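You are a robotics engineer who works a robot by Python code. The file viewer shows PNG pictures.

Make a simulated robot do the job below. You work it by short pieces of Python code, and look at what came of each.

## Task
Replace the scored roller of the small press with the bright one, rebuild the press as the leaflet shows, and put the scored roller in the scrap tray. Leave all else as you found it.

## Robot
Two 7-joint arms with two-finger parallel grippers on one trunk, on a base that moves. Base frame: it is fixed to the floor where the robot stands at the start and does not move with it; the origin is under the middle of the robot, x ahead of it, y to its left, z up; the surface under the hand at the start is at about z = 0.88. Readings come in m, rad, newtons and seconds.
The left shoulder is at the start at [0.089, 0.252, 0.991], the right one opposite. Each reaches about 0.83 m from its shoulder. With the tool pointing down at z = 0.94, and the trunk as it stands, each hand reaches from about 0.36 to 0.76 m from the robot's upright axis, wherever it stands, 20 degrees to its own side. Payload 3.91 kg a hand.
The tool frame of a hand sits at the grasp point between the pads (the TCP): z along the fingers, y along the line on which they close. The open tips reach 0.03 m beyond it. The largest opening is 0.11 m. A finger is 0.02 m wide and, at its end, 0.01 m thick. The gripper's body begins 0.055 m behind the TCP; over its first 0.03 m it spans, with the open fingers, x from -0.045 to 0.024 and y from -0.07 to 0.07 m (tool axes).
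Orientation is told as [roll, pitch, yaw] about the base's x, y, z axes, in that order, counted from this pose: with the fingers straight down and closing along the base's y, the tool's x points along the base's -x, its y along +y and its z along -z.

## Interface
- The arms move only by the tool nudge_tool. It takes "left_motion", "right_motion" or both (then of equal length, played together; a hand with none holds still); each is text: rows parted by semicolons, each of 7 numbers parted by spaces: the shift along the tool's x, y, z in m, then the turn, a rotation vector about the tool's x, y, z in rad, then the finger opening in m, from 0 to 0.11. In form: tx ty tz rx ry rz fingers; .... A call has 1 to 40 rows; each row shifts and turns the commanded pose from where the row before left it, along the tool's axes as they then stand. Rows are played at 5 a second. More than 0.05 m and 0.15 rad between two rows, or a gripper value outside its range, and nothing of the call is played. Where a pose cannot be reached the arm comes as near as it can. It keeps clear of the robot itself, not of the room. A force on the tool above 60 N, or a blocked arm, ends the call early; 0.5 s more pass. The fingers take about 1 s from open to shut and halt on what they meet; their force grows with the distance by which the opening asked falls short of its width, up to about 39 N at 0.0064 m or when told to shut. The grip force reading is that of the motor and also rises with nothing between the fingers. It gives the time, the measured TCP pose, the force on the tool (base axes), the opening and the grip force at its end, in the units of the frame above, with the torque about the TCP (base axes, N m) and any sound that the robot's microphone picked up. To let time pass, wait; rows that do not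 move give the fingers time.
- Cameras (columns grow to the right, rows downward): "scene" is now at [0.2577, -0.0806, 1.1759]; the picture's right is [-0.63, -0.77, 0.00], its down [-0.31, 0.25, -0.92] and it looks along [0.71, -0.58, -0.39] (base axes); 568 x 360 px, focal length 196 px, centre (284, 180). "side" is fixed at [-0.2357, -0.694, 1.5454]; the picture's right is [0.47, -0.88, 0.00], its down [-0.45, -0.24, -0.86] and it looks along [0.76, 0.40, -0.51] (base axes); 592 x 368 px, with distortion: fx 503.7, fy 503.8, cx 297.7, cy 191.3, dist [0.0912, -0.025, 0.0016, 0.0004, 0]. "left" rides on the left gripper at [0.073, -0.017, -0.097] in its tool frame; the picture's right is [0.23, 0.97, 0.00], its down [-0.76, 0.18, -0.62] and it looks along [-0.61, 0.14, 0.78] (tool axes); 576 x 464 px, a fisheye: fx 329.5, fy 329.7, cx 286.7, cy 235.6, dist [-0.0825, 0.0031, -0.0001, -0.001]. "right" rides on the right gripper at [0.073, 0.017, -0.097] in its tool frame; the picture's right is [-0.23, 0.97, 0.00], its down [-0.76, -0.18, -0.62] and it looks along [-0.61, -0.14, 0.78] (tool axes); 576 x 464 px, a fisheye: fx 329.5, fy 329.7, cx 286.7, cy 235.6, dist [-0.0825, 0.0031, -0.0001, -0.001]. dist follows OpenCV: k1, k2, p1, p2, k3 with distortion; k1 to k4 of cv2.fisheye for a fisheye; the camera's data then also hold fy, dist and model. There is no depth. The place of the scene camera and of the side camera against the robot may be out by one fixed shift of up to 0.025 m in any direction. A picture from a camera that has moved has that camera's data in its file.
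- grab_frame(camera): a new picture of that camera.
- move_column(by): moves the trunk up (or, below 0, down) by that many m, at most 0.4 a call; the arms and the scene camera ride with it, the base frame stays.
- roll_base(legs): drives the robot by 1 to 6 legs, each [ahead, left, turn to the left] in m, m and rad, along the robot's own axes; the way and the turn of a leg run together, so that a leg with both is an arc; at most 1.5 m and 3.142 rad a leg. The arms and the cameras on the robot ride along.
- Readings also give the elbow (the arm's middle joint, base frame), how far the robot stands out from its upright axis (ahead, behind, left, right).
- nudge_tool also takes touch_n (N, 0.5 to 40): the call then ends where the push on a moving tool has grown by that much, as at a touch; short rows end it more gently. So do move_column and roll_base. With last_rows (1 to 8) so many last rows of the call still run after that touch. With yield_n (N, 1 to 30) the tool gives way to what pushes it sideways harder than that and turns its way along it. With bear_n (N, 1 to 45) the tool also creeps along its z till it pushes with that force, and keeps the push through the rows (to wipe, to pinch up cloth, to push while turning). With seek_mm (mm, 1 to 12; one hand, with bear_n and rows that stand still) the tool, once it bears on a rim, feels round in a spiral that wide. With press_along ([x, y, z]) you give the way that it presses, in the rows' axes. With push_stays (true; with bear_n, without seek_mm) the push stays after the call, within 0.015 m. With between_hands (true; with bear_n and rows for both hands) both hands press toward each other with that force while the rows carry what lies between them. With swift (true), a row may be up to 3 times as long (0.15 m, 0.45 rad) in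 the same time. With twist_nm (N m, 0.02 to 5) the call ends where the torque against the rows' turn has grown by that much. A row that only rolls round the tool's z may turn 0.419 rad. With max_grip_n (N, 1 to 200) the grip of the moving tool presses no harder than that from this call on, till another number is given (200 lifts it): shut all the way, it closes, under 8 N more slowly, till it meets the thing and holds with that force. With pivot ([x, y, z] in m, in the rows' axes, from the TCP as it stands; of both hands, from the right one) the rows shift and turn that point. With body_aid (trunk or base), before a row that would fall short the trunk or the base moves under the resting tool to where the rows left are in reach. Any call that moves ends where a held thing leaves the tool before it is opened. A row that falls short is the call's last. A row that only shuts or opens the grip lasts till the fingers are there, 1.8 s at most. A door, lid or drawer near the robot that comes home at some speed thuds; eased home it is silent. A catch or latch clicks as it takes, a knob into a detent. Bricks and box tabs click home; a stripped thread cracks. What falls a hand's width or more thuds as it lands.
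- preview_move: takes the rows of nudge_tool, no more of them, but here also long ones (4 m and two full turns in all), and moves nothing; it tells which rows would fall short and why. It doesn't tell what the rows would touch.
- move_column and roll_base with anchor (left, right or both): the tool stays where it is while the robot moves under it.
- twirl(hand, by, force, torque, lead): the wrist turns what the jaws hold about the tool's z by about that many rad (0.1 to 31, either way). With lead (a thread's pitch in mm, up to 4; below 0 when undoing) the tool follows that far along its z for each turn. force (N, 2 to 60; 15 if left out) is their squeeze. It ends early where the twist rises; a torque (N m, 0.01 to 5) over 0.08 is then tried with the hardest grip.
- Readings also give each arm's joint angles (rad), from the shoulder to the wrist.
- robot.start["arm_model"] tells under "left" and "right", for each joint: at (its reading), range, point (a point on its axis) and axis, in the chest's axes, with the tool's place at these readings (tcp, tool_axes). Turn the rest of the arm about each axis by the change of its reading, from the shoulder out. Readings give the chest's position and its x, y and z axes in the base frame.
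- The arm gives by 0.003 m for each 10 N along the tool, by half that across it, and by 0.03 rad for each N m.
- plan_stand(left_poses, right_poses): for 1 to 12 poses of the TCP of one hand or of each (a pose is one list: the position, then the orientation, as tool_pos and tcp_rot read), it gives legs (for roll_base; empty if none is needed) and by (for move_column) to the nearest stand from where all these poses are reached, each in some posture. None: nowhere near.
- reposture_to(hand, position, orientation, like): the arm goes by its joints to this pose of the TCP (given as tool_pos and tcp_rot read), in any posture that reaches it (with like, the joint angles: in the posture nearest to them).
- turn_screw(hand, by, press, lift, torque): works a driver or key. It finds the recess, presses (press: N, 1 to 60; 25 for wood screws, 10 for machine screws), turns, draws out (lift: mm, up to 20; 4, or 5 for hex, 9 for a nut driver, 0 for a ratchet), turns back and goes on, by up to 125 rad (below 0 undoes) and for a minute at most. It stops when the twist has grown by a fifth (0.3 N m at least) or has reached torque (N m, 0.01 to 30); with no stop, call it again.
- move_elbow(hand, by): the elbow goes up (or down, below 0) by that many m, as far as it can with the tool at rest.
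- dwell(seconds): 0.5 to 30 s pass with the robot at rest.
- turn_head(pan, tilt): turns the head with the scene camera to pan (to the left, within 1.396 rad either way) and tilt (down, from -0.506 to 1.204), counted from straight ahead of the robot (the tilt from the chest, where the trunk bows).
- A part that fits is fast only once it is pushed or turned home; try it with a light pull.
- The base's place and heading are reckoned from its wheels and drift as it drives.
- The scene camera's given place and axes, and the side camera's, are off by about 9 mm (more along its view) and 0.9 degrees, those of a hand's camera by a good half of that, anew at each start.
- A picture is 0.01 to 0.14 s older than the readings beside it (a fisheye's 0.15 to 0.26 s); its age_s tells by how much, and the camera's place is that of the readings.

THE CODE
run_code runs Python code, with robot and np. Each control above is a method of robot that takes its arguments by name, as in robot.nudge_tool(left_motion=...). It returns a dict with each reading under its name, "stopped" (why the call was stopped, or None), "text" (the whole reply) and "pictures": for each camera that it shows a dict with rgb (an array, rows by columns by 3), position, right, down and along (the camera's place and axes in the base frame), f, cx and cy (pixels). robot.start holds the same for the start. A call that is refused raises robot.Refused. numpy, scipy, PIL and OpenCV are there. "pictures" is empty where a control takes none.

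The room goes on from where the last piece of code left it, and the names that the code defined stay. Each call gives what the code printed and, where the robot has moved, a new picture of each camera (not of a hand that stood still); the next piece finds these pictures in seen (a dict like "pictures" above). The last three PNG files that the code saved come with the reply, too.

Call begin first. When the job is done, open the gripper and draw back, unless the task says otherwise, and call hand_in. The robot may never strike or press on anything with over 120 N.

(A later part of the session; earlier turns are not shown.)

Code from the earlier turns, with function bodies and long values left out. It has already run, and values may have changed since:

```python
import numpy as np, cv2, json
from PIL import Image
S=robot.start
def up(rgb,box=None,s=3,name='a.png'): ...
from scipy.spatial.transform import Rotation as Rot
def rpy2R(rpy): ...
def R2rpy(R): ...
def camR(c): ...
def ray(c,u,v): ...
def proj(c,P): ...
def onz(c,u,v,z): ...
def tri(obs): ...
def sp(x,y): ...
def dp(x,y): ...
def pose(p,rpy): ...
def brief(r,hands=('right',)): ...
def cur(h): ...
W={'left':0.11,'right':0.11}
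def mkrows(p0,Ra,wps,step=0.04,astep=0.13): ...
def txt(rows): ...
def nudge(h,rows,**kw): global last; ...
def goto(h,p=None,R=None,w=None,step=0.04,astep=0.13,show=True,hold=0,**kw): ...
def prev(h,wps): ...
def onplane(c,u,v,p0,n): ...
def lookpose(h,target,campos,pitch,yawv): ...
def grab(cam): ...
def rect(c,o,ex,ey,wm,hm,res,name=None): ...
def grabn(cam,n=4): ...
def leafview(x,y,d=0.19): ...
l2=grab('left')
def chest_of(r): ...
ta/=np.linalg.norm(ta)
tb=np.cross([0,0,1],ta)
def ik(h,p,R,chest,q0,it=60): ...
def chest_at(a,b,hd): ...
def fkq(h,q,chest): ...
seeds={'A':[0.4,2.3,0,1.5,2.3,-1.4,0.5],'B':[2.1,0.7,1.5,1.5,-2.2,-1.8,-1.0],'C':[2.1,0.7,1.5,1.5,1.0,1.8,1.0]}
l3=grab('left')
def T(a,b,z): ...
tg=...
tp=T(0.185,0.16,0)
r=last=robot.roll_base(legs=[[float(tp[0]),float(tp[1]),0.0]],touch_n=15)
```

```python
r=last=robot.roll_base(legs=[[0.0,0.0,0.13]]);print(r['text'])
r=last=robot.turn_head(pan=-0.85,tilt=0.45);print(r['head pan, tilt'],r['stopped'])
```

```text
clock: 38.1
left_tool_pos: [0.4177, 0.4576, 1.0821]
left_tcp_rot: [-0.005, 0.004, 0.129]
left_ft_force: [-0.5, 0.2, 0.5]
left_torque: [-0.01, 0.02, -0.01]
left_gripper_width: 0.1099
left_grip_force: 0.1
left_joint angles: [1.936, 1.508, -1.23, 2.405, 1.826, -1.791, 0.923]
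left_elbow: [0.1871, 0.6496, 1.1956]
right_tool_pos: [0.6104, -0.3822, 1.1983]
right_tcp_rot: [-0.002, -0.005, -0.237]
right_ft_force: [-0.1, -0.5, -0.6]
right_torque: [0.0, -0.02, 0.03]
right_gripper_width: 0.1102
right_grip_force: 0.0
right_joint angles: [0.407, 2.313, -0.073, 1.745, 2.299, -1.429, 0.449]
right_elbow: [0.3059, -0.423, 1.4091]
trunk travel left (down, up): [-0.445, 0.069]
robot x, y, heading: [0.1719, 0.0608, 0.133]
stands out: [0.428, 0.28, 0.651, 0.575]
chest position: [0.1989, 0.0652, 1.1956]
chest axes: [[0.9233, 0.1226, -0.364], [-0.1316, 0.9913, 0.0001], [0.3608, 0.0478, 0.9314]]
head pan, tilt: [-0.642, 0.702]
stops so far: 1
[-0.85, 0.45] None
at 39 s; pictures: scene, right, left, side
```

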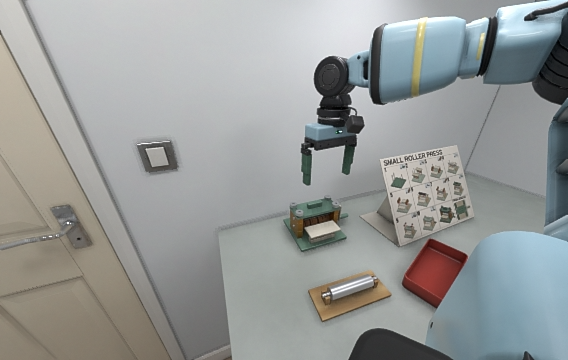

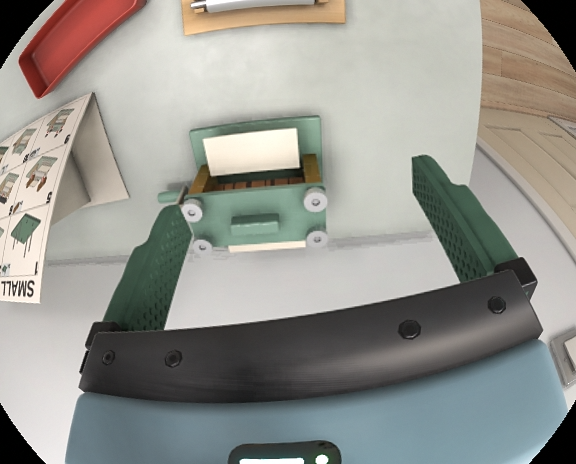

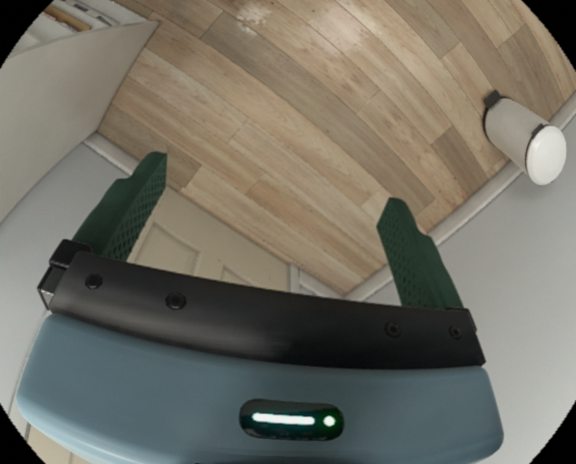

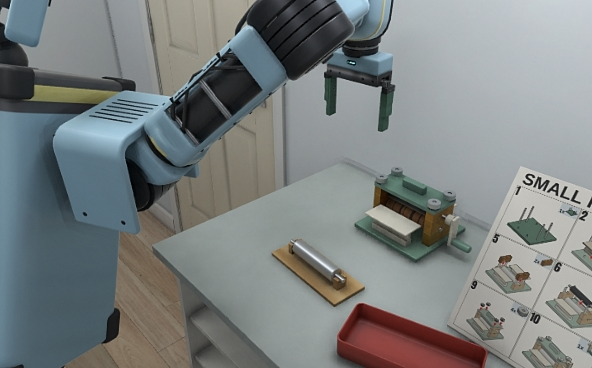

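```python
V=[]
def snap(n=3):
    c=grabn('right',n);p,R=cur('right');c['tp']=p;c['tR']=R;c['q']=last['right_joint angles'];V.append(c);return c
def show(c,s=2,name='a.png',box=None,rot=False):
    im=Image.fromarray(np.asarray(c['rgb']).astype(np.uint8))
    if box: im=im.crop(box)
    im=im.resize((int(im.width*s),int(im.height*s)),Image.BICUBIC)
    if rot: im=im.rotate(180)
    im.save(name)
Y=-0.37
PC=np.array([0.715,-0.47,0])
goto('right',PC+[0,0,1.10],rpy2R([0,0,Y]),hold=3);c=snap();show(c,2,'a.png')
prev('right',[(PC+[0,0,1.10],rpy2R([0,0,Y+1.57]))])
prev('right',[(PC+[0,0,1.10],rpy2R([0,0,Y-1.57]))])
goto('right',PC+[0,0,1.10],rpy2R([0,0,Y+1.57]),hold=3);c=snap();show(c,2,'b.png')
print(last['text'])
```

```text
t=41.2 stop=None
 right: p=[ 0.7159 -0.4705  1.1013] rpy=[-0.003  0.005 -0.367] F=[0.1, -0.4, -0.6] T=[0.03, 0.02, -0.03] w=0.1102 gf=0.0
 EXTRA: left_mean force: [0.04, 0.01, 0.02] | right_mean force: [0.33, -0.21, -0.26] | right joints allow a turn about the tool's z of: [2.967, -3.316] | stops so far: 1
every row is in reach
every row is in reach
t=44.4 stop=None
 right: p=[ 0.7138 -0.4686  1.098 ] rpy=[-0.002 -0.003  1.198] F=[-0.5, -0.1, 0.6] T=[0.0, 0.03, -0.01] w=0.1102 gf=0.0
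 EXTRA: left_mean force: [0.23, 0.5, -0.07] | right_mean force: [0.35, -0.03, 0.12] | right joints allow a turn about the tool's z of: [4.538, -1.745] | stops so far: 1
clock: 44.4
left_tool_pos: [0.4177, 0.4579, 1.082]
left_tcp_rot: [-0.005, 0.004, 0.131]
left_ft_force: [-0.2, -0.4, -0.3]
left_mean force: [0.23, 0.5, -0.07]
left_torque: [-0.03, -0.02, -0.02]
left_gripper_width: 0.1099
left_grip_force: 0.1
left_joint angles: [1.929, 1.508, -1.236, 2.403, 1.82, -1.787, 0.922]
left_elbow: [0.1856, 0.6487, 1.1993]
right_tool_pos: [0.7138, -0.4686, 1.098]
right_tcp_rot: [-0.002, -0.003, 1.198]
right_ft_force: [-0.5, -0.1, 0.6]
right_mean force: [0.35, -0.03, 0.12]
right_torque: [0.0, 0.03, -0.01]
right_gripper_width: 0.1102
right_grip_force: 0.0
right_joint angles: [-0.229, 2.094, 0.342, 1.244, 2.084, -1.426, -1.189]
right_elbow: [0.409, -0.4471, 1.3168]
right joints allow a turn about the tool's z of: [4.538, -1.745]
trunk travel left (down, up): [-0.445, 0.069]
robot x, y, heading: [0.1719, 0.0608, 0.133]
stands out: [0.538, 0.28, 0.651, 0.679]
chest position: [0.1977, 0.0648, 1.1951]
chest axes: [[0.925, 0.123, -0.3596], [-0.1318, 0.9913, 0.0], [0.3564, 0.0474, 0.9331]]
head pan, tilt: [-0.85, 0.45]
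stops so far: 1
at 44 s; pictures: scene, right, side, a.png, b.png
```

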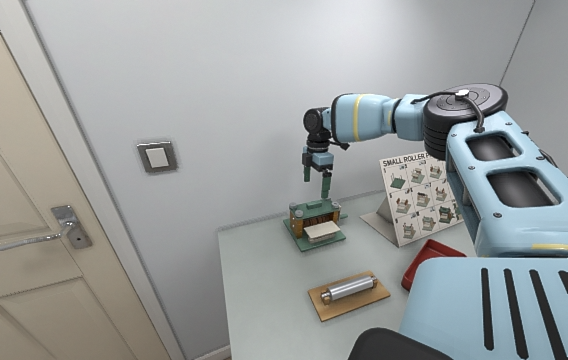

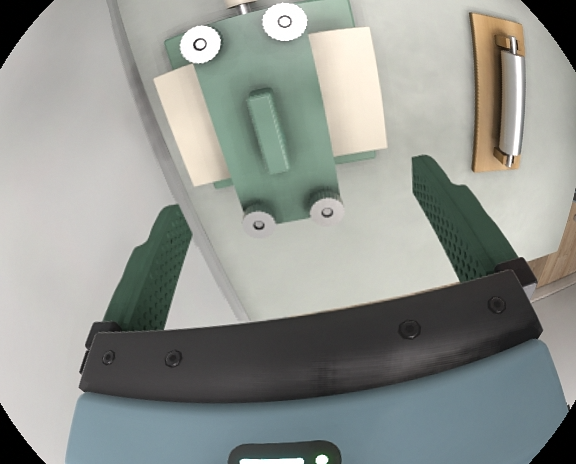

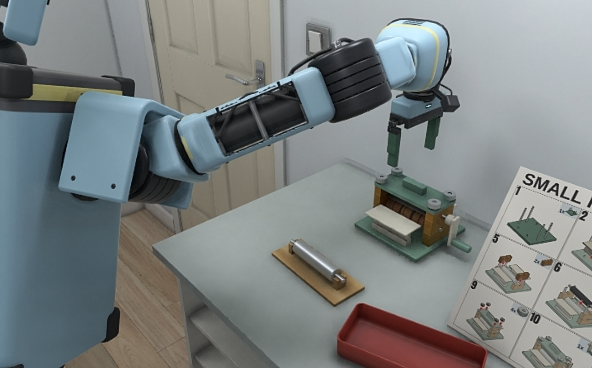

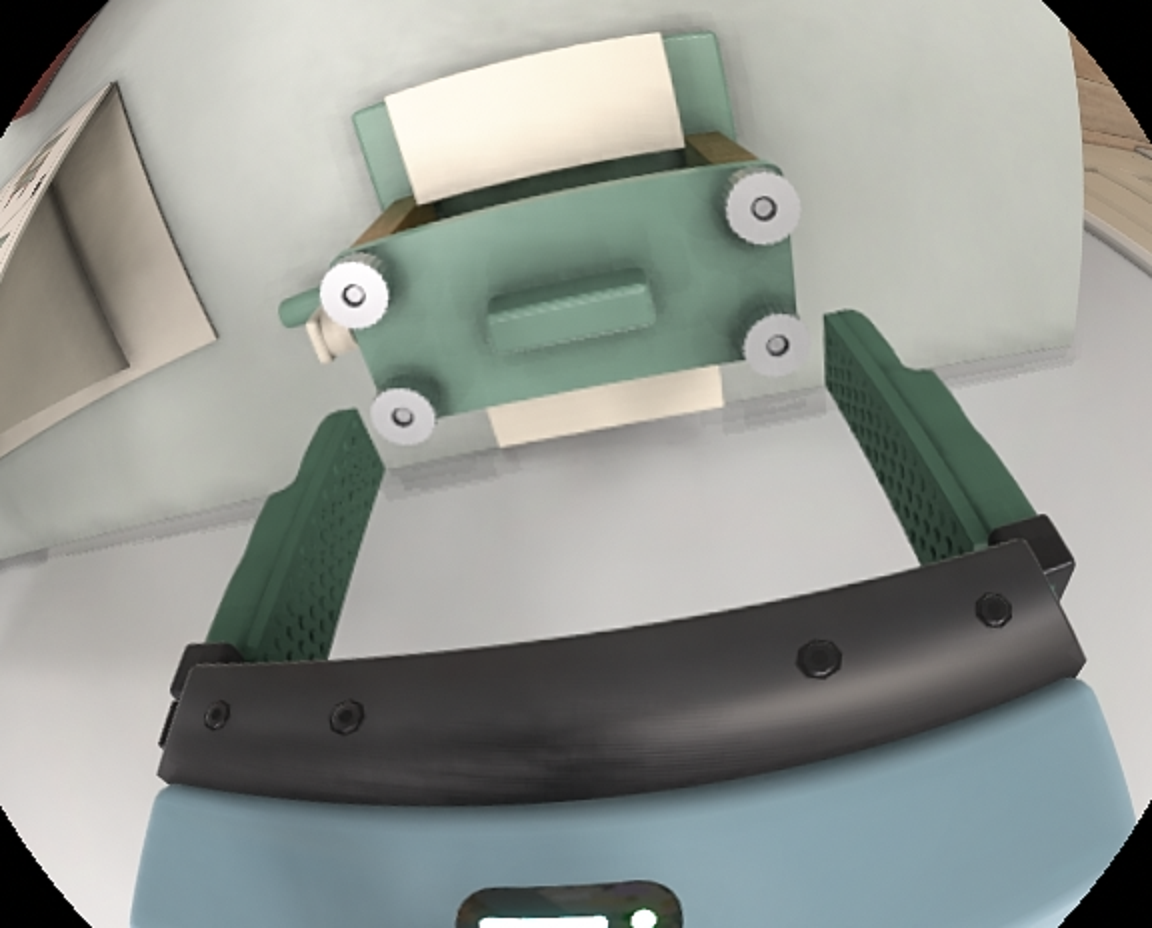

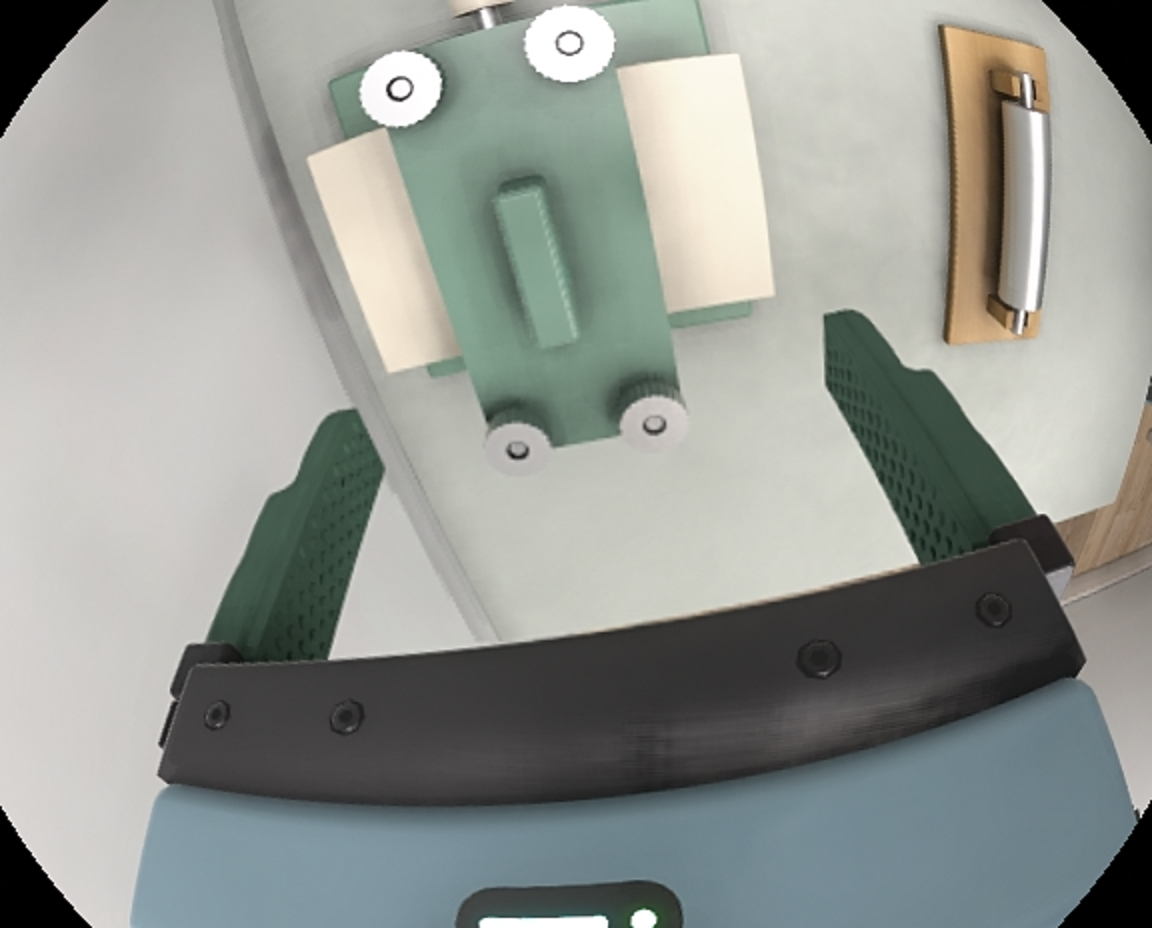

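```python
CMD={'right':cur('right')};LOG=[]
def applyrows(p,R,rows):
    for row in rows:
        p=p+R@np.array(row[:3]);R=R@Rot.from_rotvec(row[3:6]).as_matrix()
    return p,R
def nudge(h,rows,**kw):
    global last
    rows=[[round(float(x),6) for x in row] for row in rows]
    r=robot.nudge_tool(**{h+'_motion':txt(rows)},**kw);last=r;W[h]=rows[-1][6]
    if r['stopped'] or 'measured one' in r['text'] or any(k in kw for k in('bear_n','yield_n','seek_mm')) or h not in CMD:
        CMD[h]=cur(h);LOG.clear()
    else:
        CMD[h]=applyrows(*CMD[h],rows);LOG.append((CMD[h],cur(h)))
    return r
def goto(h,p=None,R=None,w=None,step=0.04,astep=0.13,show=True,hold=0,**kw):
    p0,Ra=CMD[h] if h in CMD else cur(h)
    if p is None:p=p0
    if R is None:R=Ra
    if w is None:w=W[h]
    rows=mkrows(p0,Ra,[(p,R,w)],step,astep)+[[0,0,0,0,0,0,w]]*hold
    while rows:
        r=nudge(h,rows[:40],**kw);rows=rows[40:]
        if r['stopped']:break
    if show:brief(r,(h,))
    return r
def resid():
    (pc,Rc),(pm,Rm)=CMD['right'],cur('right');return np.r_[(pm-pc)*1000,Rot.from_matrix(Rm@Rc.T).as_rotvec()*1000]
def brief(r,hands=('right',)):
    s=f"t={r['clock']} stop={r['stopped']}"
    for h in hands:
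        s+=f"\n p={np.array(r[h+'_tool_pos'])} rpy={np.array(r[h+'_tcp_rot'])} F={r.get(h+'_mean force',r[h+'_ft_force'])} T={r[h+'_torque']} w={r[h+'_gripper_width']} gf={r[h+'_grip_force']}"
        if h=='right': s+=f" res={np.round(resid(),1)}"
    known=set(S.keys())|{'left_mean force','right_mean force','stops so far',"right joints allow a turn about the tool's z of","left joints allow a turn about the tool's z of"}
    extra=[l for l in r['text'].split('\n') if l.split(':')[0] not in known]
    if extra: s+='\n EXTRA: '+' | '.join(extra)
    print(s)
def snap(n=3):
    c=grabn('right',n);p,R=cur('right');c['tp']=p;c['tR']=R;c['cp'],c['cR']=CMD['right'];c['q']=last['right_joint angles'];V.append(c);return c
def Ry(yaw,tilt=0,roll=0): # tilt about tool y, + looks ahead
    return rpy2R([0,0,yaw])@Rot.from_rotvec([0,-tilt,0]).as_matrix()@Rot.from_rotvec([roll,0,0]).as_matrix()
views=[(PC-0.05*tb+[0,0,1.09],Ry(Y+1.57)),(PC-0.10*tb+[0,0,1.075],Ry(Y+1.57,0.2)),(PC-0.04*ta-0.04*tb+[0,0,1.10],Ry(Y+0.8)),(PC-0.05*ta+[0,0,1.07],Ry(Y,0.0)),(PC-0.1*ta+[0,0,1.03],Ry(Y,0.4)),(PC-0.04*ta+0.04*tb+[0,0,1.10],Ry(Y-0.8)),(PC+0.05*tb+[0,0,1.09],Ry(Y-1.57)),(PC+0.10*tb+[0,0,1.075],Ry(Y-1.57,0.2))]
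for p,R in views:
    goto('right',p,R,hold=3);snap()
def sheet(cs,name,cols=3,s=1):
    rows_=(len(cs)+cols-1)//cols;im=Image.new('RGB',(576*cols,464*rows_))
    for i,c in enumerate(cs): im.paste(Image.fromarray(c['rgb']),(576*(i%cols),464*(i//cols)))
    im.resize((int(im.width*s),int(im.height*s))).save(name)
sheet(V[2:6],'a.png',2);sheet(V[6:10],'b.png',2)
```

```text
t=45.5 stop=None
 p=[ 0.6969 -0.5185  1.0917] rpy=[-0.004 -0.002  1.2  ] F=[0.06, -0.03, -0.03] T=[-0.02, 0.03, -0.03] w=0.1102 gf=0.1 res=[ 0.2 -2.   1.7  0.4 -4.5 -0. ]
t=46.7 stop=None
 p=[ 0.6793 -0.5643  1.0766] rpy=[-0.001 -0.201  1.2  ] F=[0.26, -0.28, -0.09] T=[-0.02, 0.0, 0.0] w=0.1102 gf=0.0 res=[ 0.9 -1.2  1.6  0.6 -1.3 -0.2]
t=48.7 stop=None
 p=[ 0.6636 -0.4941  1.1026] rpy=[-0.006 -0.004  0.432] F=[-0.09, 0.54, -0.37] T=[0.01, -0.02, 0.02] w=0.1102 gf=0.1 res=[ 0.5 -1.5  2.6 -3.8 -6.1  2. ]
t=50.8 stop=None
 p=[ 0.6691 -0.4526  1.0716] rpy=[ 0.002 -0.001 -0.371] F=[0.51, -0.16, 0.07] T=[-0.02, -0.02, 0.02] w=0.1102 gf=0.1 res=[ 0.6 -0.9  1.6  1.5 -1.7 -1. ]
t=52.3 stop=None
 p=[ 0.622  -0.4342  1.0308] rpy=[-0.004 -0.406 -0.372] F=[-0.1, -0.25, -0.25] T=[0.02, 0.0, 0.0] w=0.1102 gf=0.0 res=[ 0.1 -0.8  0.8 -5.6 -4.3 -3.6]
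t=54.4 stop=None
 p=[ 0.6921 -0.4184  1.101 ] rpy=[ 0.004 -0.003 -1.167] F=[0.5, -0.12, 0.04] T=[-0.02, 0.0, 0.02] w=0.1102 gf=0.0 res=[-0.3 -0.3  1.  -1.2 -4.9  3. ]
t=56.4 stop=None
 p=[ 0.7352 -0.4238  1.0911] rpy=[ 0.001  0.001 -1.937] F=[0.23, -0.2, -0.3] T=[0.02, -0.02, -0.04] w=0.1102 gf=0.1 res=[ 1.9 -0.3  1.1  0.6 -1.3  3. ]
t=57.5 stop=None
 p=[ 0.7519 -0.3754  1.0763] rpy=[-0.001 -0.198 -1.938] F=[0.2, 0.0, -0.27] T=[-0.02, 0.0, 0.01] w=0.1102 gf=0.1 res=[0.3 1.5 1.3 2.2 0.2 1.8]
at 57 s; pictures: scene, right, side, a.png, b.png
```

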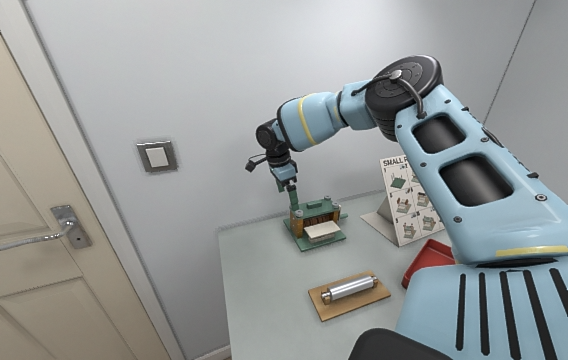

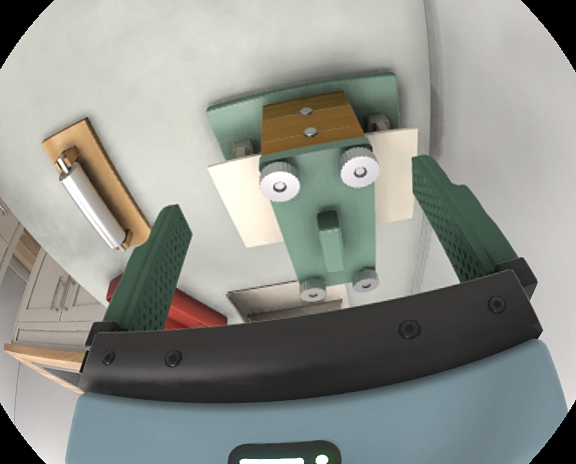

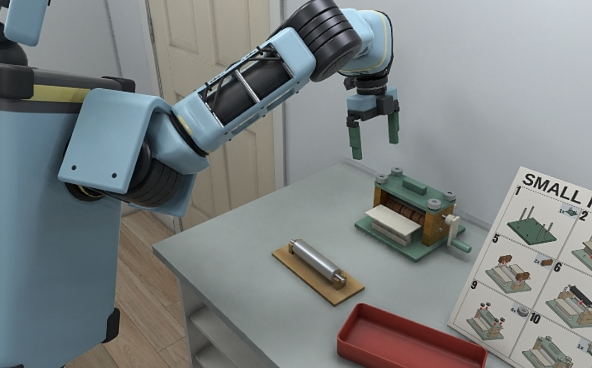

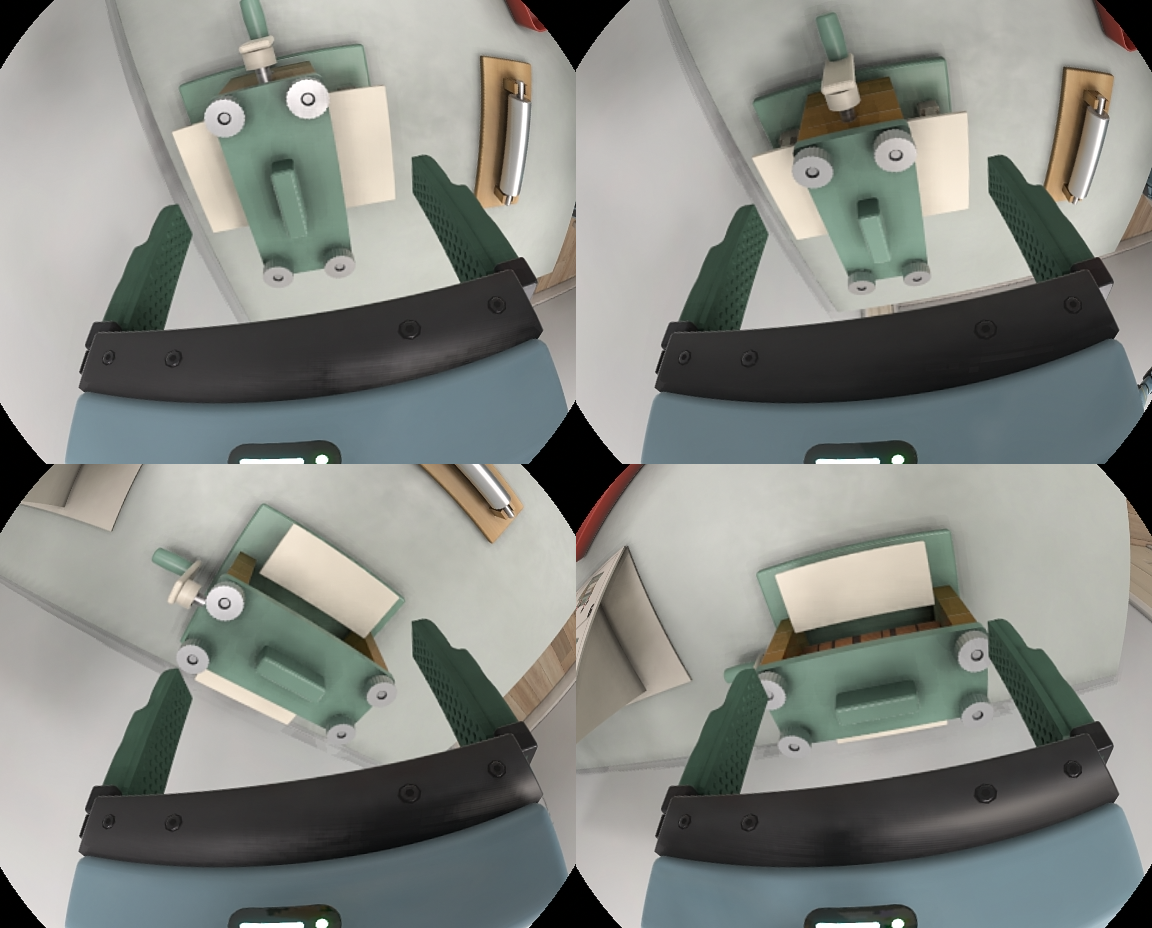

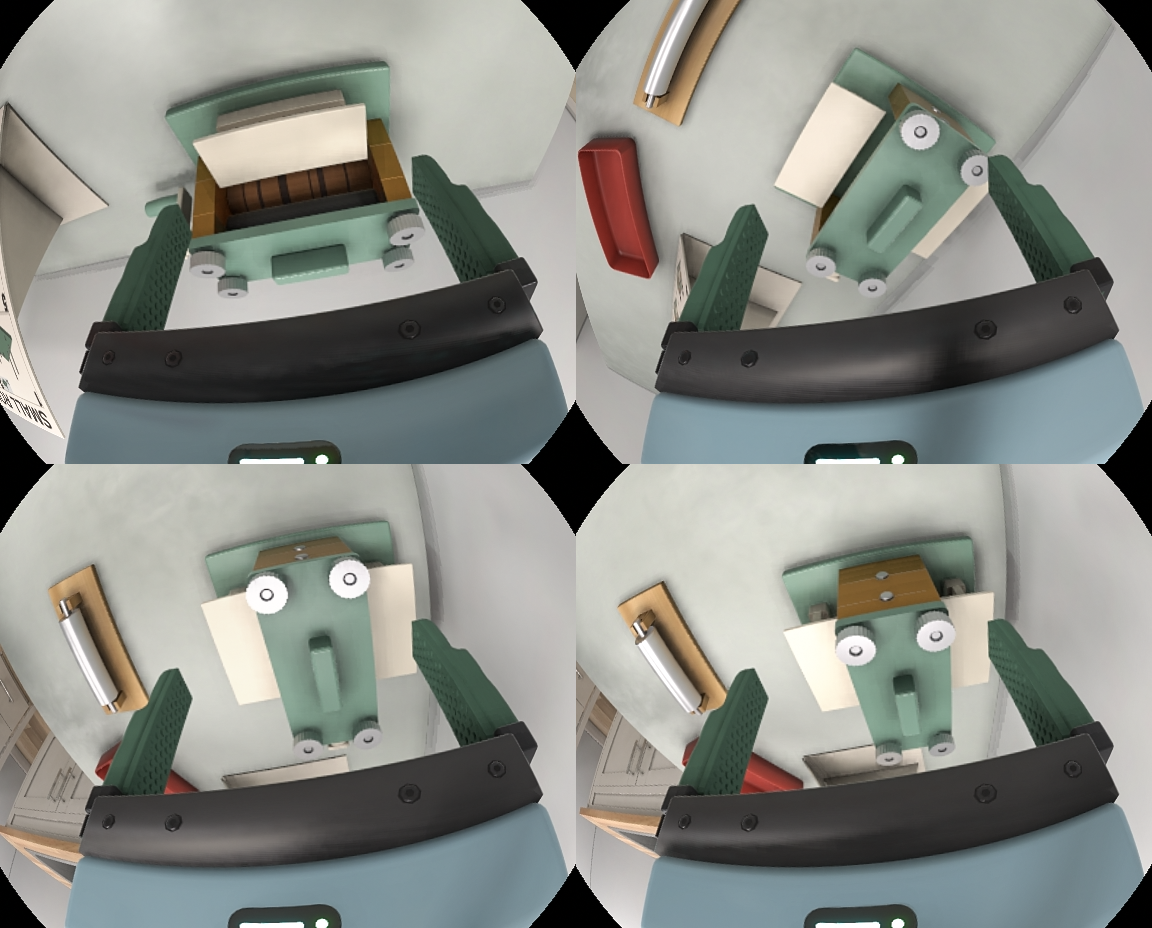

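```python
from scipy.optimize import least_squares
obs={0:dict(FR=(177,147),FL=(382,104),BR=(201,208),BL=(388.5,172),t1=(192.5,48.5),t2=(330.5,16.5),t3=(250,223),t4=(361.5,202.5)),
1:dict(BR=(200,44.5),FR=(284.5,21),BL=(258.5,225),FL=(327,212),t1=(369.5,27),t2=(387,147.5),t3=(153.5,78.5),t4=(194,186)),
2:dict(BR=(224,118),FR=(308,99),BL=(278,277),FL=(340,267),t1=(385,86),t2=(395,199),t3=(172,131),t4=(213,232)),
3:dict(BR=(236,172),FR=(319,155),BL=(285,287),FL=(341,278),t1=(390,112),t2=(393,208),t3=(176,157),t4=(220,239)),
4:dict(FR=(224,139),BR=(192,195),FL=(382,230),BL=(342,270),t1=(294,61),t2=(400,135),t4=(290,260)),
5:dict(BR=(218,283),FL=(400,190),BL=(402,250),t1=(199,111),t2=(349,77)),
6:dict(FR=(207,270),FL=(407,233),BR=(233,293),BL=(399,264),t1=(193,141),t2=(366,104)),
7:dict(FL=(344,131),BL=(401,170),FR=(244,266),BR=(296,288),t1=(200,185),t2=(258,82)),
8:dict(FL=(267,130),BL=(349,115),FR=(307,284),BR=(368,274),t2=(201,139),t1=(240,241),t4=(412,100),t3=(414,207)),
9:dict(FL=(280,186),BL=(360,172),FR=(313,295),BR=(366,285),t2=(208,166),t1=(246,247),t4=(417,128),t3=(413,217))}
c0=V[0];offs=[c['tR'].T@(c['position']-c['tp']) for c in V];Rs=[Rot.from_matrix(c['tR'].T@camR(c)) for c in V]
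print(np.array(offs));print(np.array([(Rs[0].inv()*r_).as_rotvec() for r_ in Rs]))
OFF0=np.mean(offs,0);RC0=Rot.concatenate(Rs).mean().as_matrix()
HE=np.zeros(6)
def mkcam(c,he=None,p=None,R=None):
    he=HE if he is None else he
    p=c['tp'] if p is None else p;R=c['tR'] if R is None else R
    Rc=R@RC0@Rot.from_rotvec(he[3:6]).as_matrix();d=dict(c)
    d['position']=p+R@(OFF0+he[:3]);d['right'],d['down'],d['along']=Rc.T;return d
names=['FR','FL','BR','BL','t1','t2','t3','t4']
def BA(obs,names,posesig=(0.0005,0.002),pix=0.5):
    X0=np.array([tri([(mkcam(V[i]),*o[n]) for i,o in obs.items() if n in o])[0] for n in names])
    ids=list(obs)
    def f(x):
        he=x[:6];X=x[6:6+3*len(names)].reshape(-1,3);D=x[6+3*len(names):].reshape(-1,6);res=[]
        for k,i in enumerate(ids):
            c=V[i];cc=mkcam(c,he,c['tp']+D[k,:3],Rot.from_rotvec(D[k,3:]).as_matrix()@c['tR'])
            ns=list(obs[i]);res+=list((proj(cc,X[[names.index(n) for n in ns]])-np.array([obs[i][n] for n in ns])).ravel()/pix)
        return np.r_[res,(D[:,:3]/posesig[0]).ravel(),(D[:,3:]/posesig[1]).ravel(),he[:3]/0.005,he[3:]/0.01]
    s=least_squares(f,np.r_[HE,X0.ravel(),np.zeros(6*len(ids))],loss='soft_l1',x_scale=0.001)
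    x=s.x;n=sum(len(o) for o in obs.values())*2
    cov=np.linalg.inv(s.jac.T@s.jac)
    print('rms px',np.sqrt(np.mean(s.fun[:n]**2))*pix,'he',x[:6],'sd',np.sqrt(np.diag(cov))[:9])
    return x[:6],dict(zip(names,x[6:6+3*len(names)].reshape(-1,3))),x[6+3*len(names):].reshape(-1,6)
HE,X,D=BA(obs,names)
print(X);print(D*1000)
```

```text
[[ 0.0737  0.0173 -0.0964]
 [ 0.0749  0.0153 -0.0975]
 [ 0.0732  0.0158 -0.098 ]
 [ 0.0723  0.0165 -0.0973]
 [ 0.0722  0.0163 -0.0956]
 [ 0.0731  0.0175 -0.0978]
 [ 0.0723  0.0159 -0.0971]
 [ 0.0721  0.0172 -0.0987]
 [ 0.0726  0.0162 -0.0979]
 [ 0.074   0.0168 -0.0965]]
[[ 0.      0.      0.    ]
 [ 0.     -0.0017 -0.0016]
 [ 0.0001 -0.0013  0.0002]
 [ 0.0003 -0.0022 -0.0024]
 [ 0.0007 -0.0022 -0.    ]
 [-0.0012 -0.001  -0.0002]
 [ 0.001  -0.0001  0.0006]
 [ 0.0003 -0.0031  0.0004]
 [-0.0001 -0.0021 -0.0005]
 [ 0.0011 -0.0025 -0.0001]]
rms px 0.5097662922882144 he [ 0.0052 -0.0034 -0.0012  0.0027  0.004   0.0017] sd [0.0012 0.0009 0.0029 0.0022 0.0042 0.0043 0.0007 0.0007 0.0018]
{'FR': array([ 0.6733, -0.5386,  0.9973]), 'FL': array([ 0.7252, -0.4073,  0.9964]), 'BR': array([ 0.7222, -0.5578,  0.9972]), 'BL': array([ 0.7739, -0.4265,  0.9967]), 't1': array([ 0.6192, -0.5016,  0.9356]), 't2': array([ 0.6605, -0.3966,  0.9351]), 't3': array([ 0.7874, -0.5679,  0.9342]), 't4': array([ 0.8288, -0.4636,  0.9343])}
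[[ 0.1009  0.1432  0.1422  0.9822 -0.5499  0.4064]
 [ 0.0738 -0.792   0.1195 -0.6854 -0.6066  1.2375]
 [ 0.1921  0.0762 -0.2022  0.441  -0.6583  0.3654]
 [-0.2391  0.1723  0.0651  0.2915  0.424  -0.3091]
 [ 0.0383  0.2528 -0.4126 -0.9076  0.3747 -0.8829]
 [-0.1106  0.3257 -0.5035  1.0831 -0.0173 -0.8424]
 [-0.1047 -0.649   0.1214 -0.0022  0.232  -0.0822]
 [ 0.0985 -0.2077  0.3427  0.005   0.9373  0.3852]
 [-1.3244  0.0139  1.4955 -1.5753  0.3074 -1.0641]
 [ 0.7048  0.1263 -0.444   0.1525 -0.334   1.0243]]
at 57 s; pictures: none, as the robot has not moved
```

```python
for c in V:
    c['mp'],c['mR']=c['tp'],c['tR']
def toolfromcam(c):
    R=camR(c)@RC0.T;U,_,Vt=np.linalg.svd(R);R=U@Vt
    return c['position']-R@OFF0,R
for mode in ('meas','cam'):
    for c in V:
        c['tp'],c['tR']=(c['mp'],c['mR']) if mode=='meas' else toolfromcam(c)
    print(mode);he,X_,D=BA(obs,names,(0.00005,0.0002))
    he,X_,D=BA(obs,names);print(np.std(D*1000,0))
for c in V[2:]:
    print(np.round((c['tp']-c['cp'])*1000,1),np.round(Rot.from_matrix(c['tR']@c['cR'].T).as_rotvec()*1000,1))
a=[grab('right')['position'] for i in range(3)];print(a)
```

```text
meas
rms px 0.8556852045793811 he [ 0.0057 -0.0039 -0.0039  0.004   0.0065 -0.0007] sd [0.0006 0.0007 0.0017 0.0023 0.003  0.0023 0.0003 0.0003 0.0011]
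rms px 0.5097662970017529 he [ 0.0052 -0.0034 -0.0012  0.0027  0.004   0.0017] sd [0.0012 0.0009 0.0029 0.0022 0.0042 0.0043 0.0007 0.0007 0.0018]
[0.486  0.3612 0.5493 0.7881 0.5061 0.758 ]
cam
rms px 0.7671163760145109 he [ 0.0024 -0.0046  0.007   0.001   0.0083 -0.0005] sd [0.0006 0.0006 0.0015 0.0021 0.0027 0.0021 0.0003 0.0003 0.001 ]
rms px 0.5026670370805648 he [ 0.0028 -0.0038  0.0032  0.0022  0.0048  0.0009] sd [0.0011 0.001  0.003  0.0023 0.0043 0.0044 0.0006 0.0007 0.0019]
[0.3026 0.3932 0.4854 0.9842 0.6371 0.9295]
[ 0.8 -2.3  2.4] [ 0.8 -4.  -0.2]
[ 1.2 -0.6  1.8] [-0.5 -2.9  0.7]
[ 1.3 -1.5  0.9] [-4.1 -5.7  1.4]
[1.1 0.1 2.3] [ 1.2 -3.2 -0.8]
[ 0.6 -1.4  0.9] [-3.9 -4.5 -2.6]
[ 0.5 -0.9  2.5] [-1.2 -4.2  1.5]
[ 1.4 -0.7  1.8] [ 0.5 -0.7  2.8]
[0.8 2.3 0.2] [ 3.2 -0.   1. ]
[array([ 0.8005, -0.296 ,  1.1563]), array([ 0.8005, -0.296 ,  1.1563]), array([ 0.8005, -0.296 ,  1.1563])]
at 57 s; pictures: none, as the robot has not moved
```

```python
def avgpose(c):
    p2,R2=toolfromcam(c)
    return (c['mp']+p2)/2,Rot.from_matrix([c['mR'],R2]).mean().as_matrix()
for c in V: c['tp'],c['tR']=avgpose(c)
def snap(n=3):
    c=grabn('right',n);c['mp'],c['mR']=cur('right');c['tp'],c['tR']=avgpose(c);c['cp'],c['cR']=CMD['right'];c['q']=last['right_joint angles'];c['w']=last['right_gripper_width'];V.append(c);return mkcam(c)
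HE,X,D=BA(obs,names,(0.0004,0.0015));print(X)
def toolcam(c,he=None): return mkcam(c,he,np.zeros(3),np.eye(3))
tips=np.array([[0.01,0.055,0.03],[-0.01,0.055,0.03],[0.01,-0.055,0.03],[-0.01,-0.055,0.03],[0.01,0.065,0.03],[0.01,-0.065,0.03]])
print(proj(toolcam(V[0]),tips));print(proj(toolcam(V[0],np.zeros(6)),tips))
from PIL import ImageDraw
def overlay(c,pts,name,box=(0,0,576,464),s=2,lines=(),rot=False):
    im=Image.fromarray(c['rgb']).crop(box);im=im.resize((int(im.width*s),int(im.height*s)),Image.BICUBIC);d=ImageDraw.Draw(im)
    f=lambda P:(proj(c,P)+0.5-np.array(box[:2]))*s
    for P_ in pts:
        u,v=f(P_);d.ellipse([u-2,v-2,u+2,v+2],fill=(255,0,0))
    for L in lines:
        L=np.array(L);Q=np.concatenate([np.linspace(L[i],L[i+1],6) for i in range(len(L)-1)]);d.line([tuple(x) for x in f(Q)],fill=(255,0,255),width=1)
    if rot:im=im.rotate(180)
    if name:im.save(name)
    return im
a=overlay(toolcam(V[1]),tips,None,(120,180,220,280),6);b=overlay(toolcam(V[1]),tips,None,(390,130,490,230),6)
im=Image.new('RGB',(1200,600));im.paste(a,(0,0));im.paste(b,(600,0));im.save('a.png')
```

```text
rms px 0.5175982362101308 he [ 0.0041 -0.0038  0.0011  0.0027  0.0052  0.0007] sd [0.001  0.0009 0.0025 0.0021 0.0038 0.0037 0.0005 0.0006 0.0016]
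{'FR': array([ 0.6742, -0.538 ,  0.9966]), 'FL': array([ 0.7254, -0.4077,  0.9957]), 'BR': array([ 0.7227, -0.557 ,  0.9966]), 'BL': array([ 0.7738, -0.4267,  0.996 ]), 't1': array([ 0.6205, -0.5015,  0.9354]), 't2': array([ 0.6613, -0.3973,  0.9349]), 't3': array([ 0.7874, -0.5669,  0.934 ]), 't4': array([ 0.8283, -0.4634,  0.9341])}
[[412.0059 157.4278]
 [413.1333 194.6844]
 [178.3285 203.8322]
 [193.6637 235.9499]
 [431.6065 154.7048]
 [161.016  208.2869]]
[[404.6883 148.6649]
 [406.6818 186.7875]
 [170.6346 196.5528]
 [186.2179 228.9228]
 [424.8124 145.9584]
 [153.7319 201.1892]]
at 57 s; pictures: a.png
```

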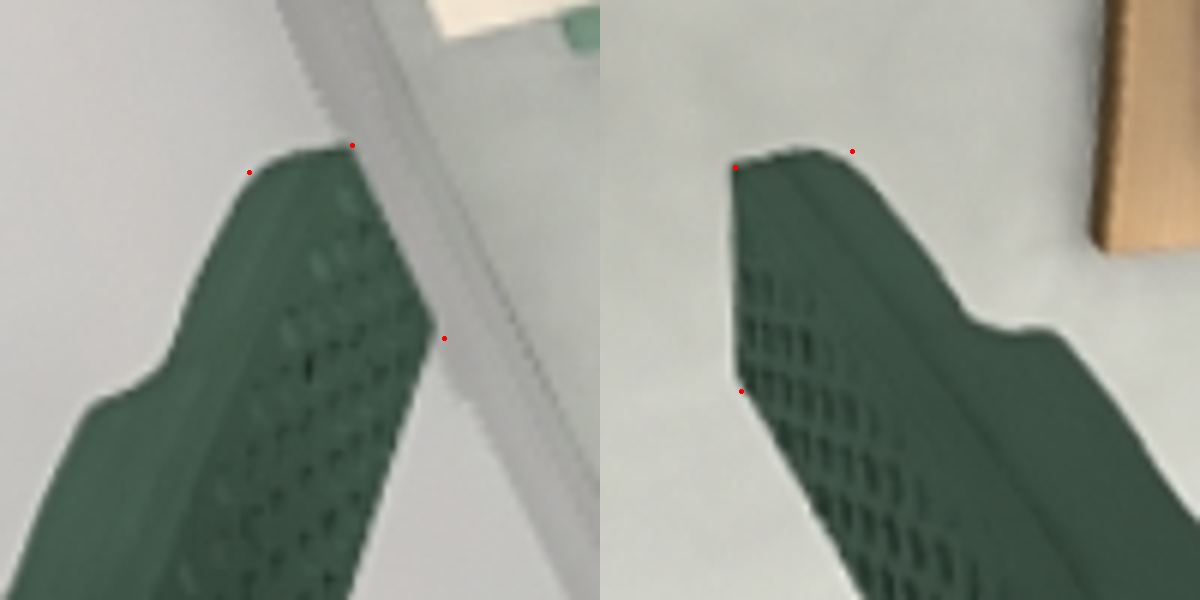

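```python
PO=np.mean([X[n] for n in names[:4]],0);PO[2]=0
bv=(X['FL']+X['BL']-X['FR']-X['BR'])/2;bv[2]=0;print(np.linalg.norm(bv));pb=bv/np.linalg.norm(bv);pa=np.cross(pb,[0,0,1.]);pz=np.array([0,0,1.])
Y=np.arctan2(pa[1],pa[0]);print(PO,Y)
def Pp(a,b,z):return PO+a*pa+b*pb+z*pz
def toP(p):p=np.array(p)-PO;return np.array([p@pa,p@pb,p[2]])
for n in X:print(n,toP(X[n]))
def gridrect(c,axis,val,r1,r2,res=0.0002,name=None,g=0.01):
    # axis 'z': x=-b (r1 = b range), y=-a (r2 = a range); 'a': x=-b, y=-z ; 'b': x=a,y=-z
    if axis=='z': o=Pp(r2[1],r1[1],val);ex=-pb;ey=-pa;fx=lambda v:(r1[1]-v)/res
    if axis=='a': o=Pp(val,r1[1],r2[1]);ex=-pb;ey=-pz;fx=lambda v:(r1[1]-v)/res
    if axis=='b': o=Pp(r1[0],val,r2[1]);ex=pa;ey=-pz;fx=lambda v:(v-r1[0])/res
    im=Image.fromarray(rect(c,o,ex,ey,r1[1]-r1[0],r2[1]-r2[0],res));d=ImageDraw.Draw(im,'RGBA')
    for v in np.arange(np.ceil(r1[0]/g-1e-6),np.floor(r1[1]/g+1e-6)+1)*g:
        x=fx(v);d.line([x,0,x,im.height],fill=(0,0,255,45));d.text((x+2,2),f'{v*1000:.0f}',fill=(255,0,0))
    for v in np.arange(np.ceil(r2[0]/g-1e-6),np.floor(r2[1]/g+1e-6)+1)*g:
        y=(r2[1]-v)/res;d.line([0,y,im.width,y],fill=(0,0,255,45));d.text((2,y+1),f'{v*1000:.0f}',fill=(255,0,0))
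    if name:im.save(name)
    return im
gridrect(mkcam(V[9]),'b',0.078,(-0.1,0.1),(0.86,1.01),name='a.png')
gridrect(mkcam(V[6]),'a',-0.035,(-0.15,0.1),(0.87,1.01),name='b.png')
gridrect(mkcam(V[2]),'z',0.968,(-0.16,0.1),(-0.1,0.1),name='c.png');
```

```text
0.13997901616141645
[ 0.724  -0.4824  0.    ] -0.3741715034279933
FR [-0.026  -0.07    0.9966]
FL [-0.026   0.07    0.9957]
BR [ 0.026  -0.07    0.9966]
BL [0.026 0.07  0.996]
t1 [-0.0893 -0.0556  0.9354]
t2 [-0.0895  0.0563  0.9349]
t3 [ 0.0899 -0.0555  0.934 ]
t4 [0.0901 0.0558 0.9341]
at 57 s; pictures: a.png, b.png, c.png
```

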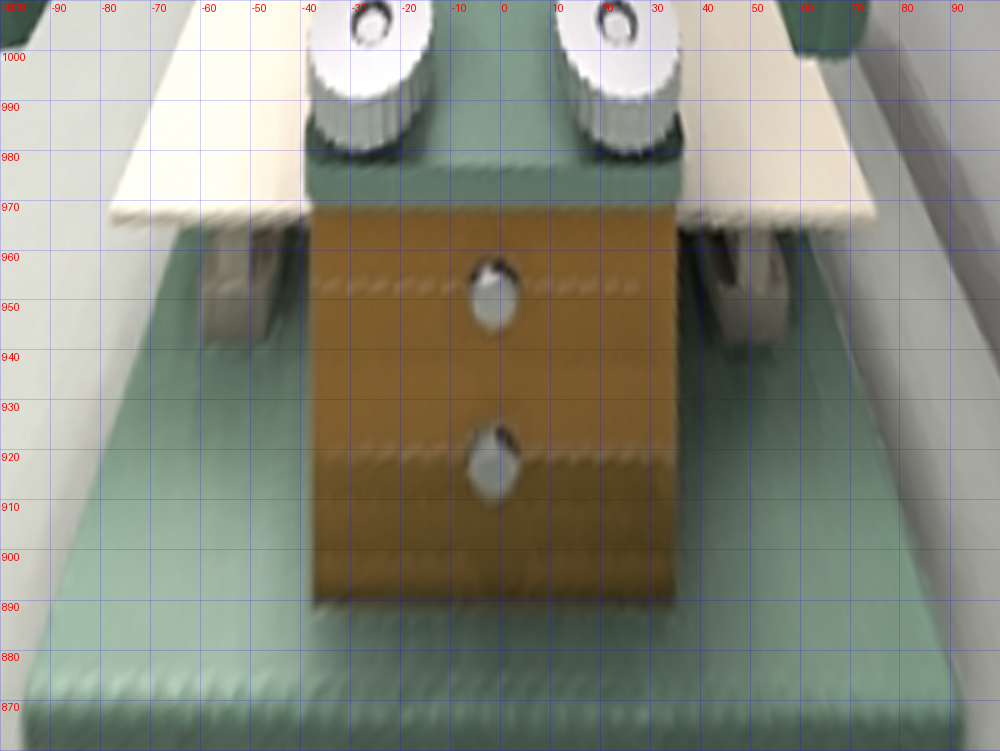

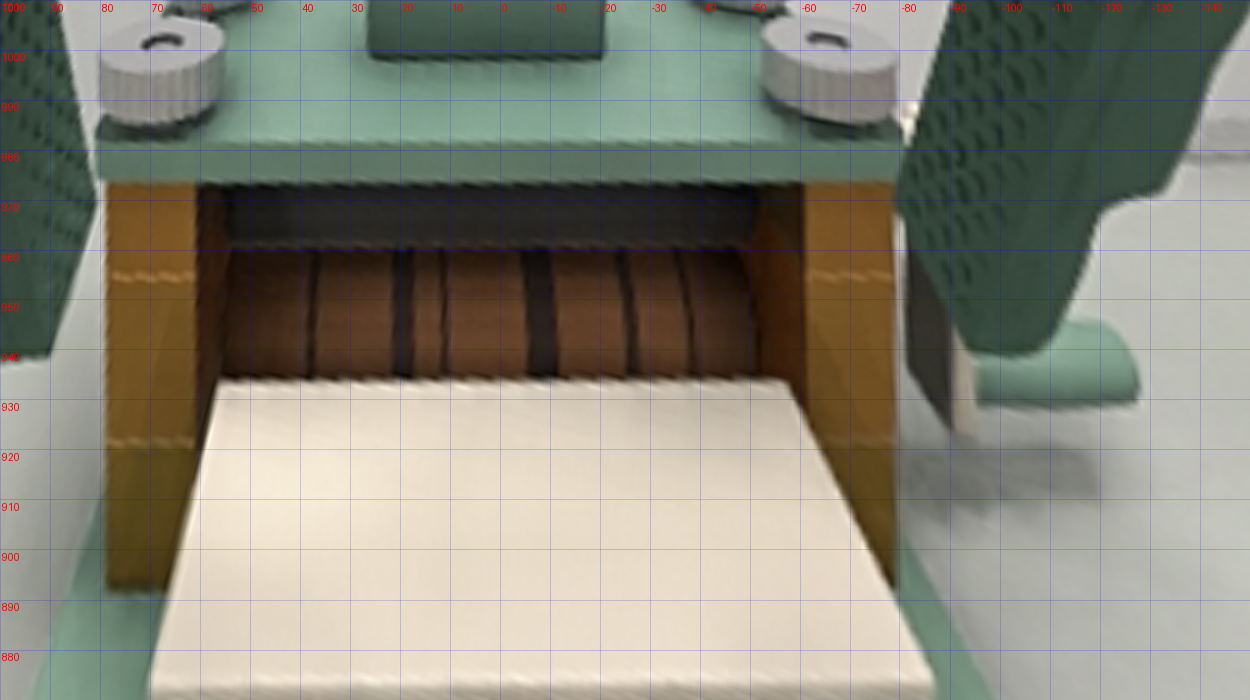

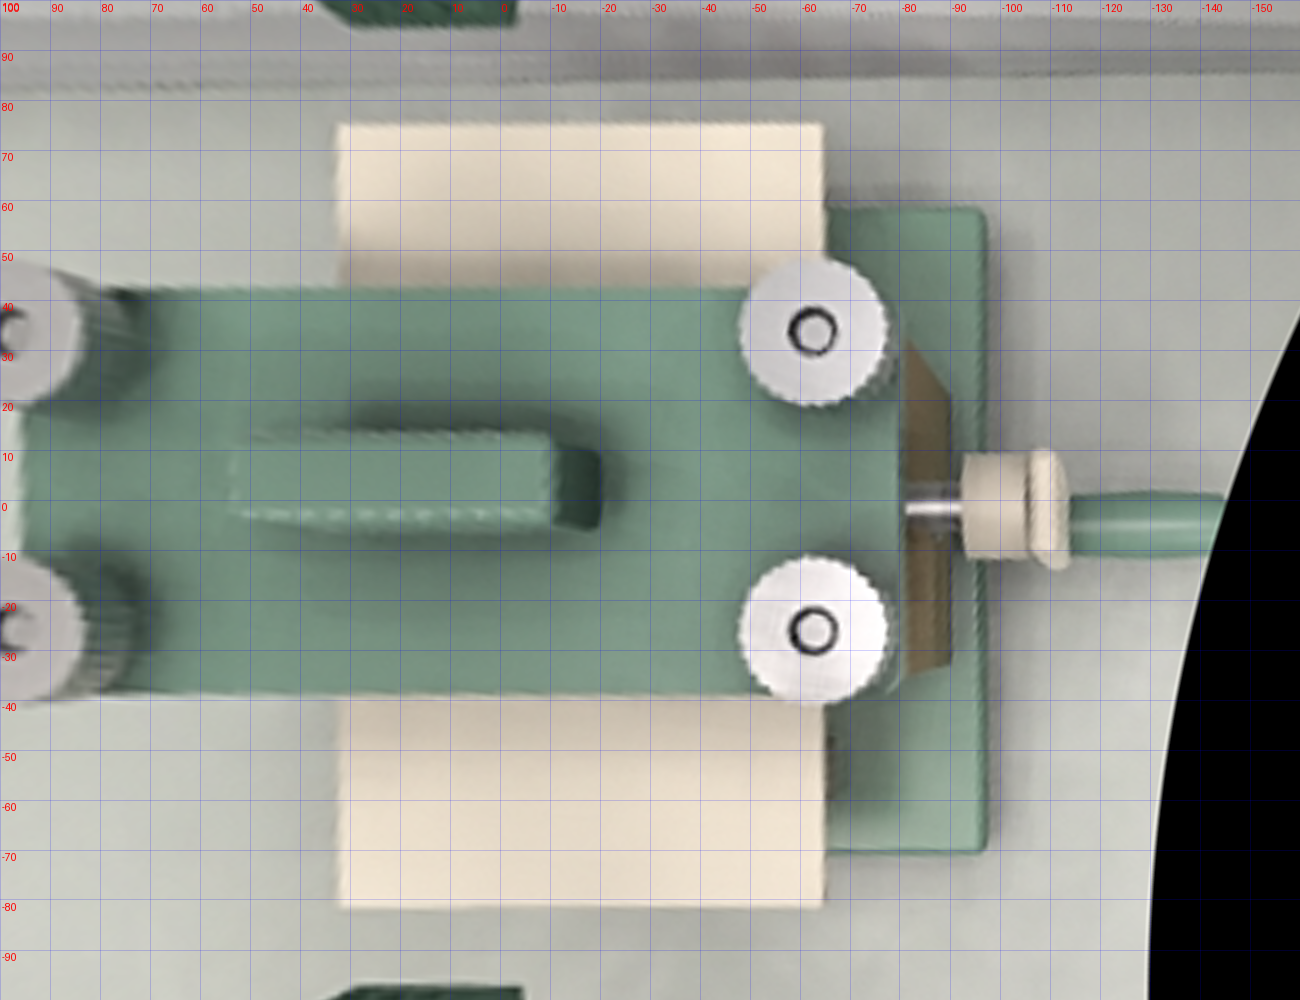

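```python
for i,uvs in [(0,[(200,240),(500,186),(60,268)]),(1,[(133,100),(180,215),(235,320)]),(9,[(425,20),(431,130)])]:
    for uv in uvs: print(i,toP(onz(mkcam(V[i]),*uv,0.88)))
print('left edge',[toP(onz(mkcam(V[0]),*uv,0.88)) for uv in [(535,20),(541,100),(537,172)]])
print('leaflet foot',[toP(onz(mkcam(V[0]),*uv,0.88)) for uv in [(58,42),(108,168)]])
goto('right',Pp(-0.12,0.10,1.15),Ry(Y),hold=2)
goto('right',Pp(-0.22,0.08,1.15),Ry(Y,-0.15),hold=2);c=snap()
gridrect(c,'z',0.88,(-0.35,0.35),(-0.48,0.16),res=0.0006,name='a.png',g=0.05);
```

```text
0 [ 0.1375 -0.1422  0.88  ]
0 [0.1346 0.2627 0.88  ]
0 [ 0.1387 -0.4317  0.88  ]
1 [ 0.1451 -0.0389  0.88  ]
1 [0.1472 0.1151 0.88  ]
1 [0.1478 0.3258 0.88  ]
9 [0.1236 0.1409 0.88  ]
9 [0.1275 0.0147 0.88  ]
left edge [array([-0.1039,  0.3329,  0.88  ]), array([0.0104, 0.3324, 0.88  ]), array([0.1202, 0.3371, 0.88  ])]
leaflet foot [array([-0.1794, -0.2283,  0.88  ]), array([ 0.0064, -0.2208,  0.88  ])]
t=60.5 stop=None
 p=[ 0.6485 -0.346   1.1507] rpy=[ 0.    -0.007 -0.374] F=[-0.13, -0.54, 0.11] T=[-0.01, 0.03, 0.01] w=0.1102 gf=0.0 res=[-0.4 -0.6  0.7 -2.6 -6.5  0.2]
t=61.7 stop=None
 p=[ 0.5479 -0.3297  1.1504] rpy=[-0.003  0.142 -0.373] F=[-0.7, 0.09, 0.0] T=[-0.01, 0.01, 0.0] w=0.1102 gf=0.1 res=[-0.6 -2.2  0.4 -5.7 -6.4  1.6]
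at 62 s; pictures: scene, right, side, a.png
```

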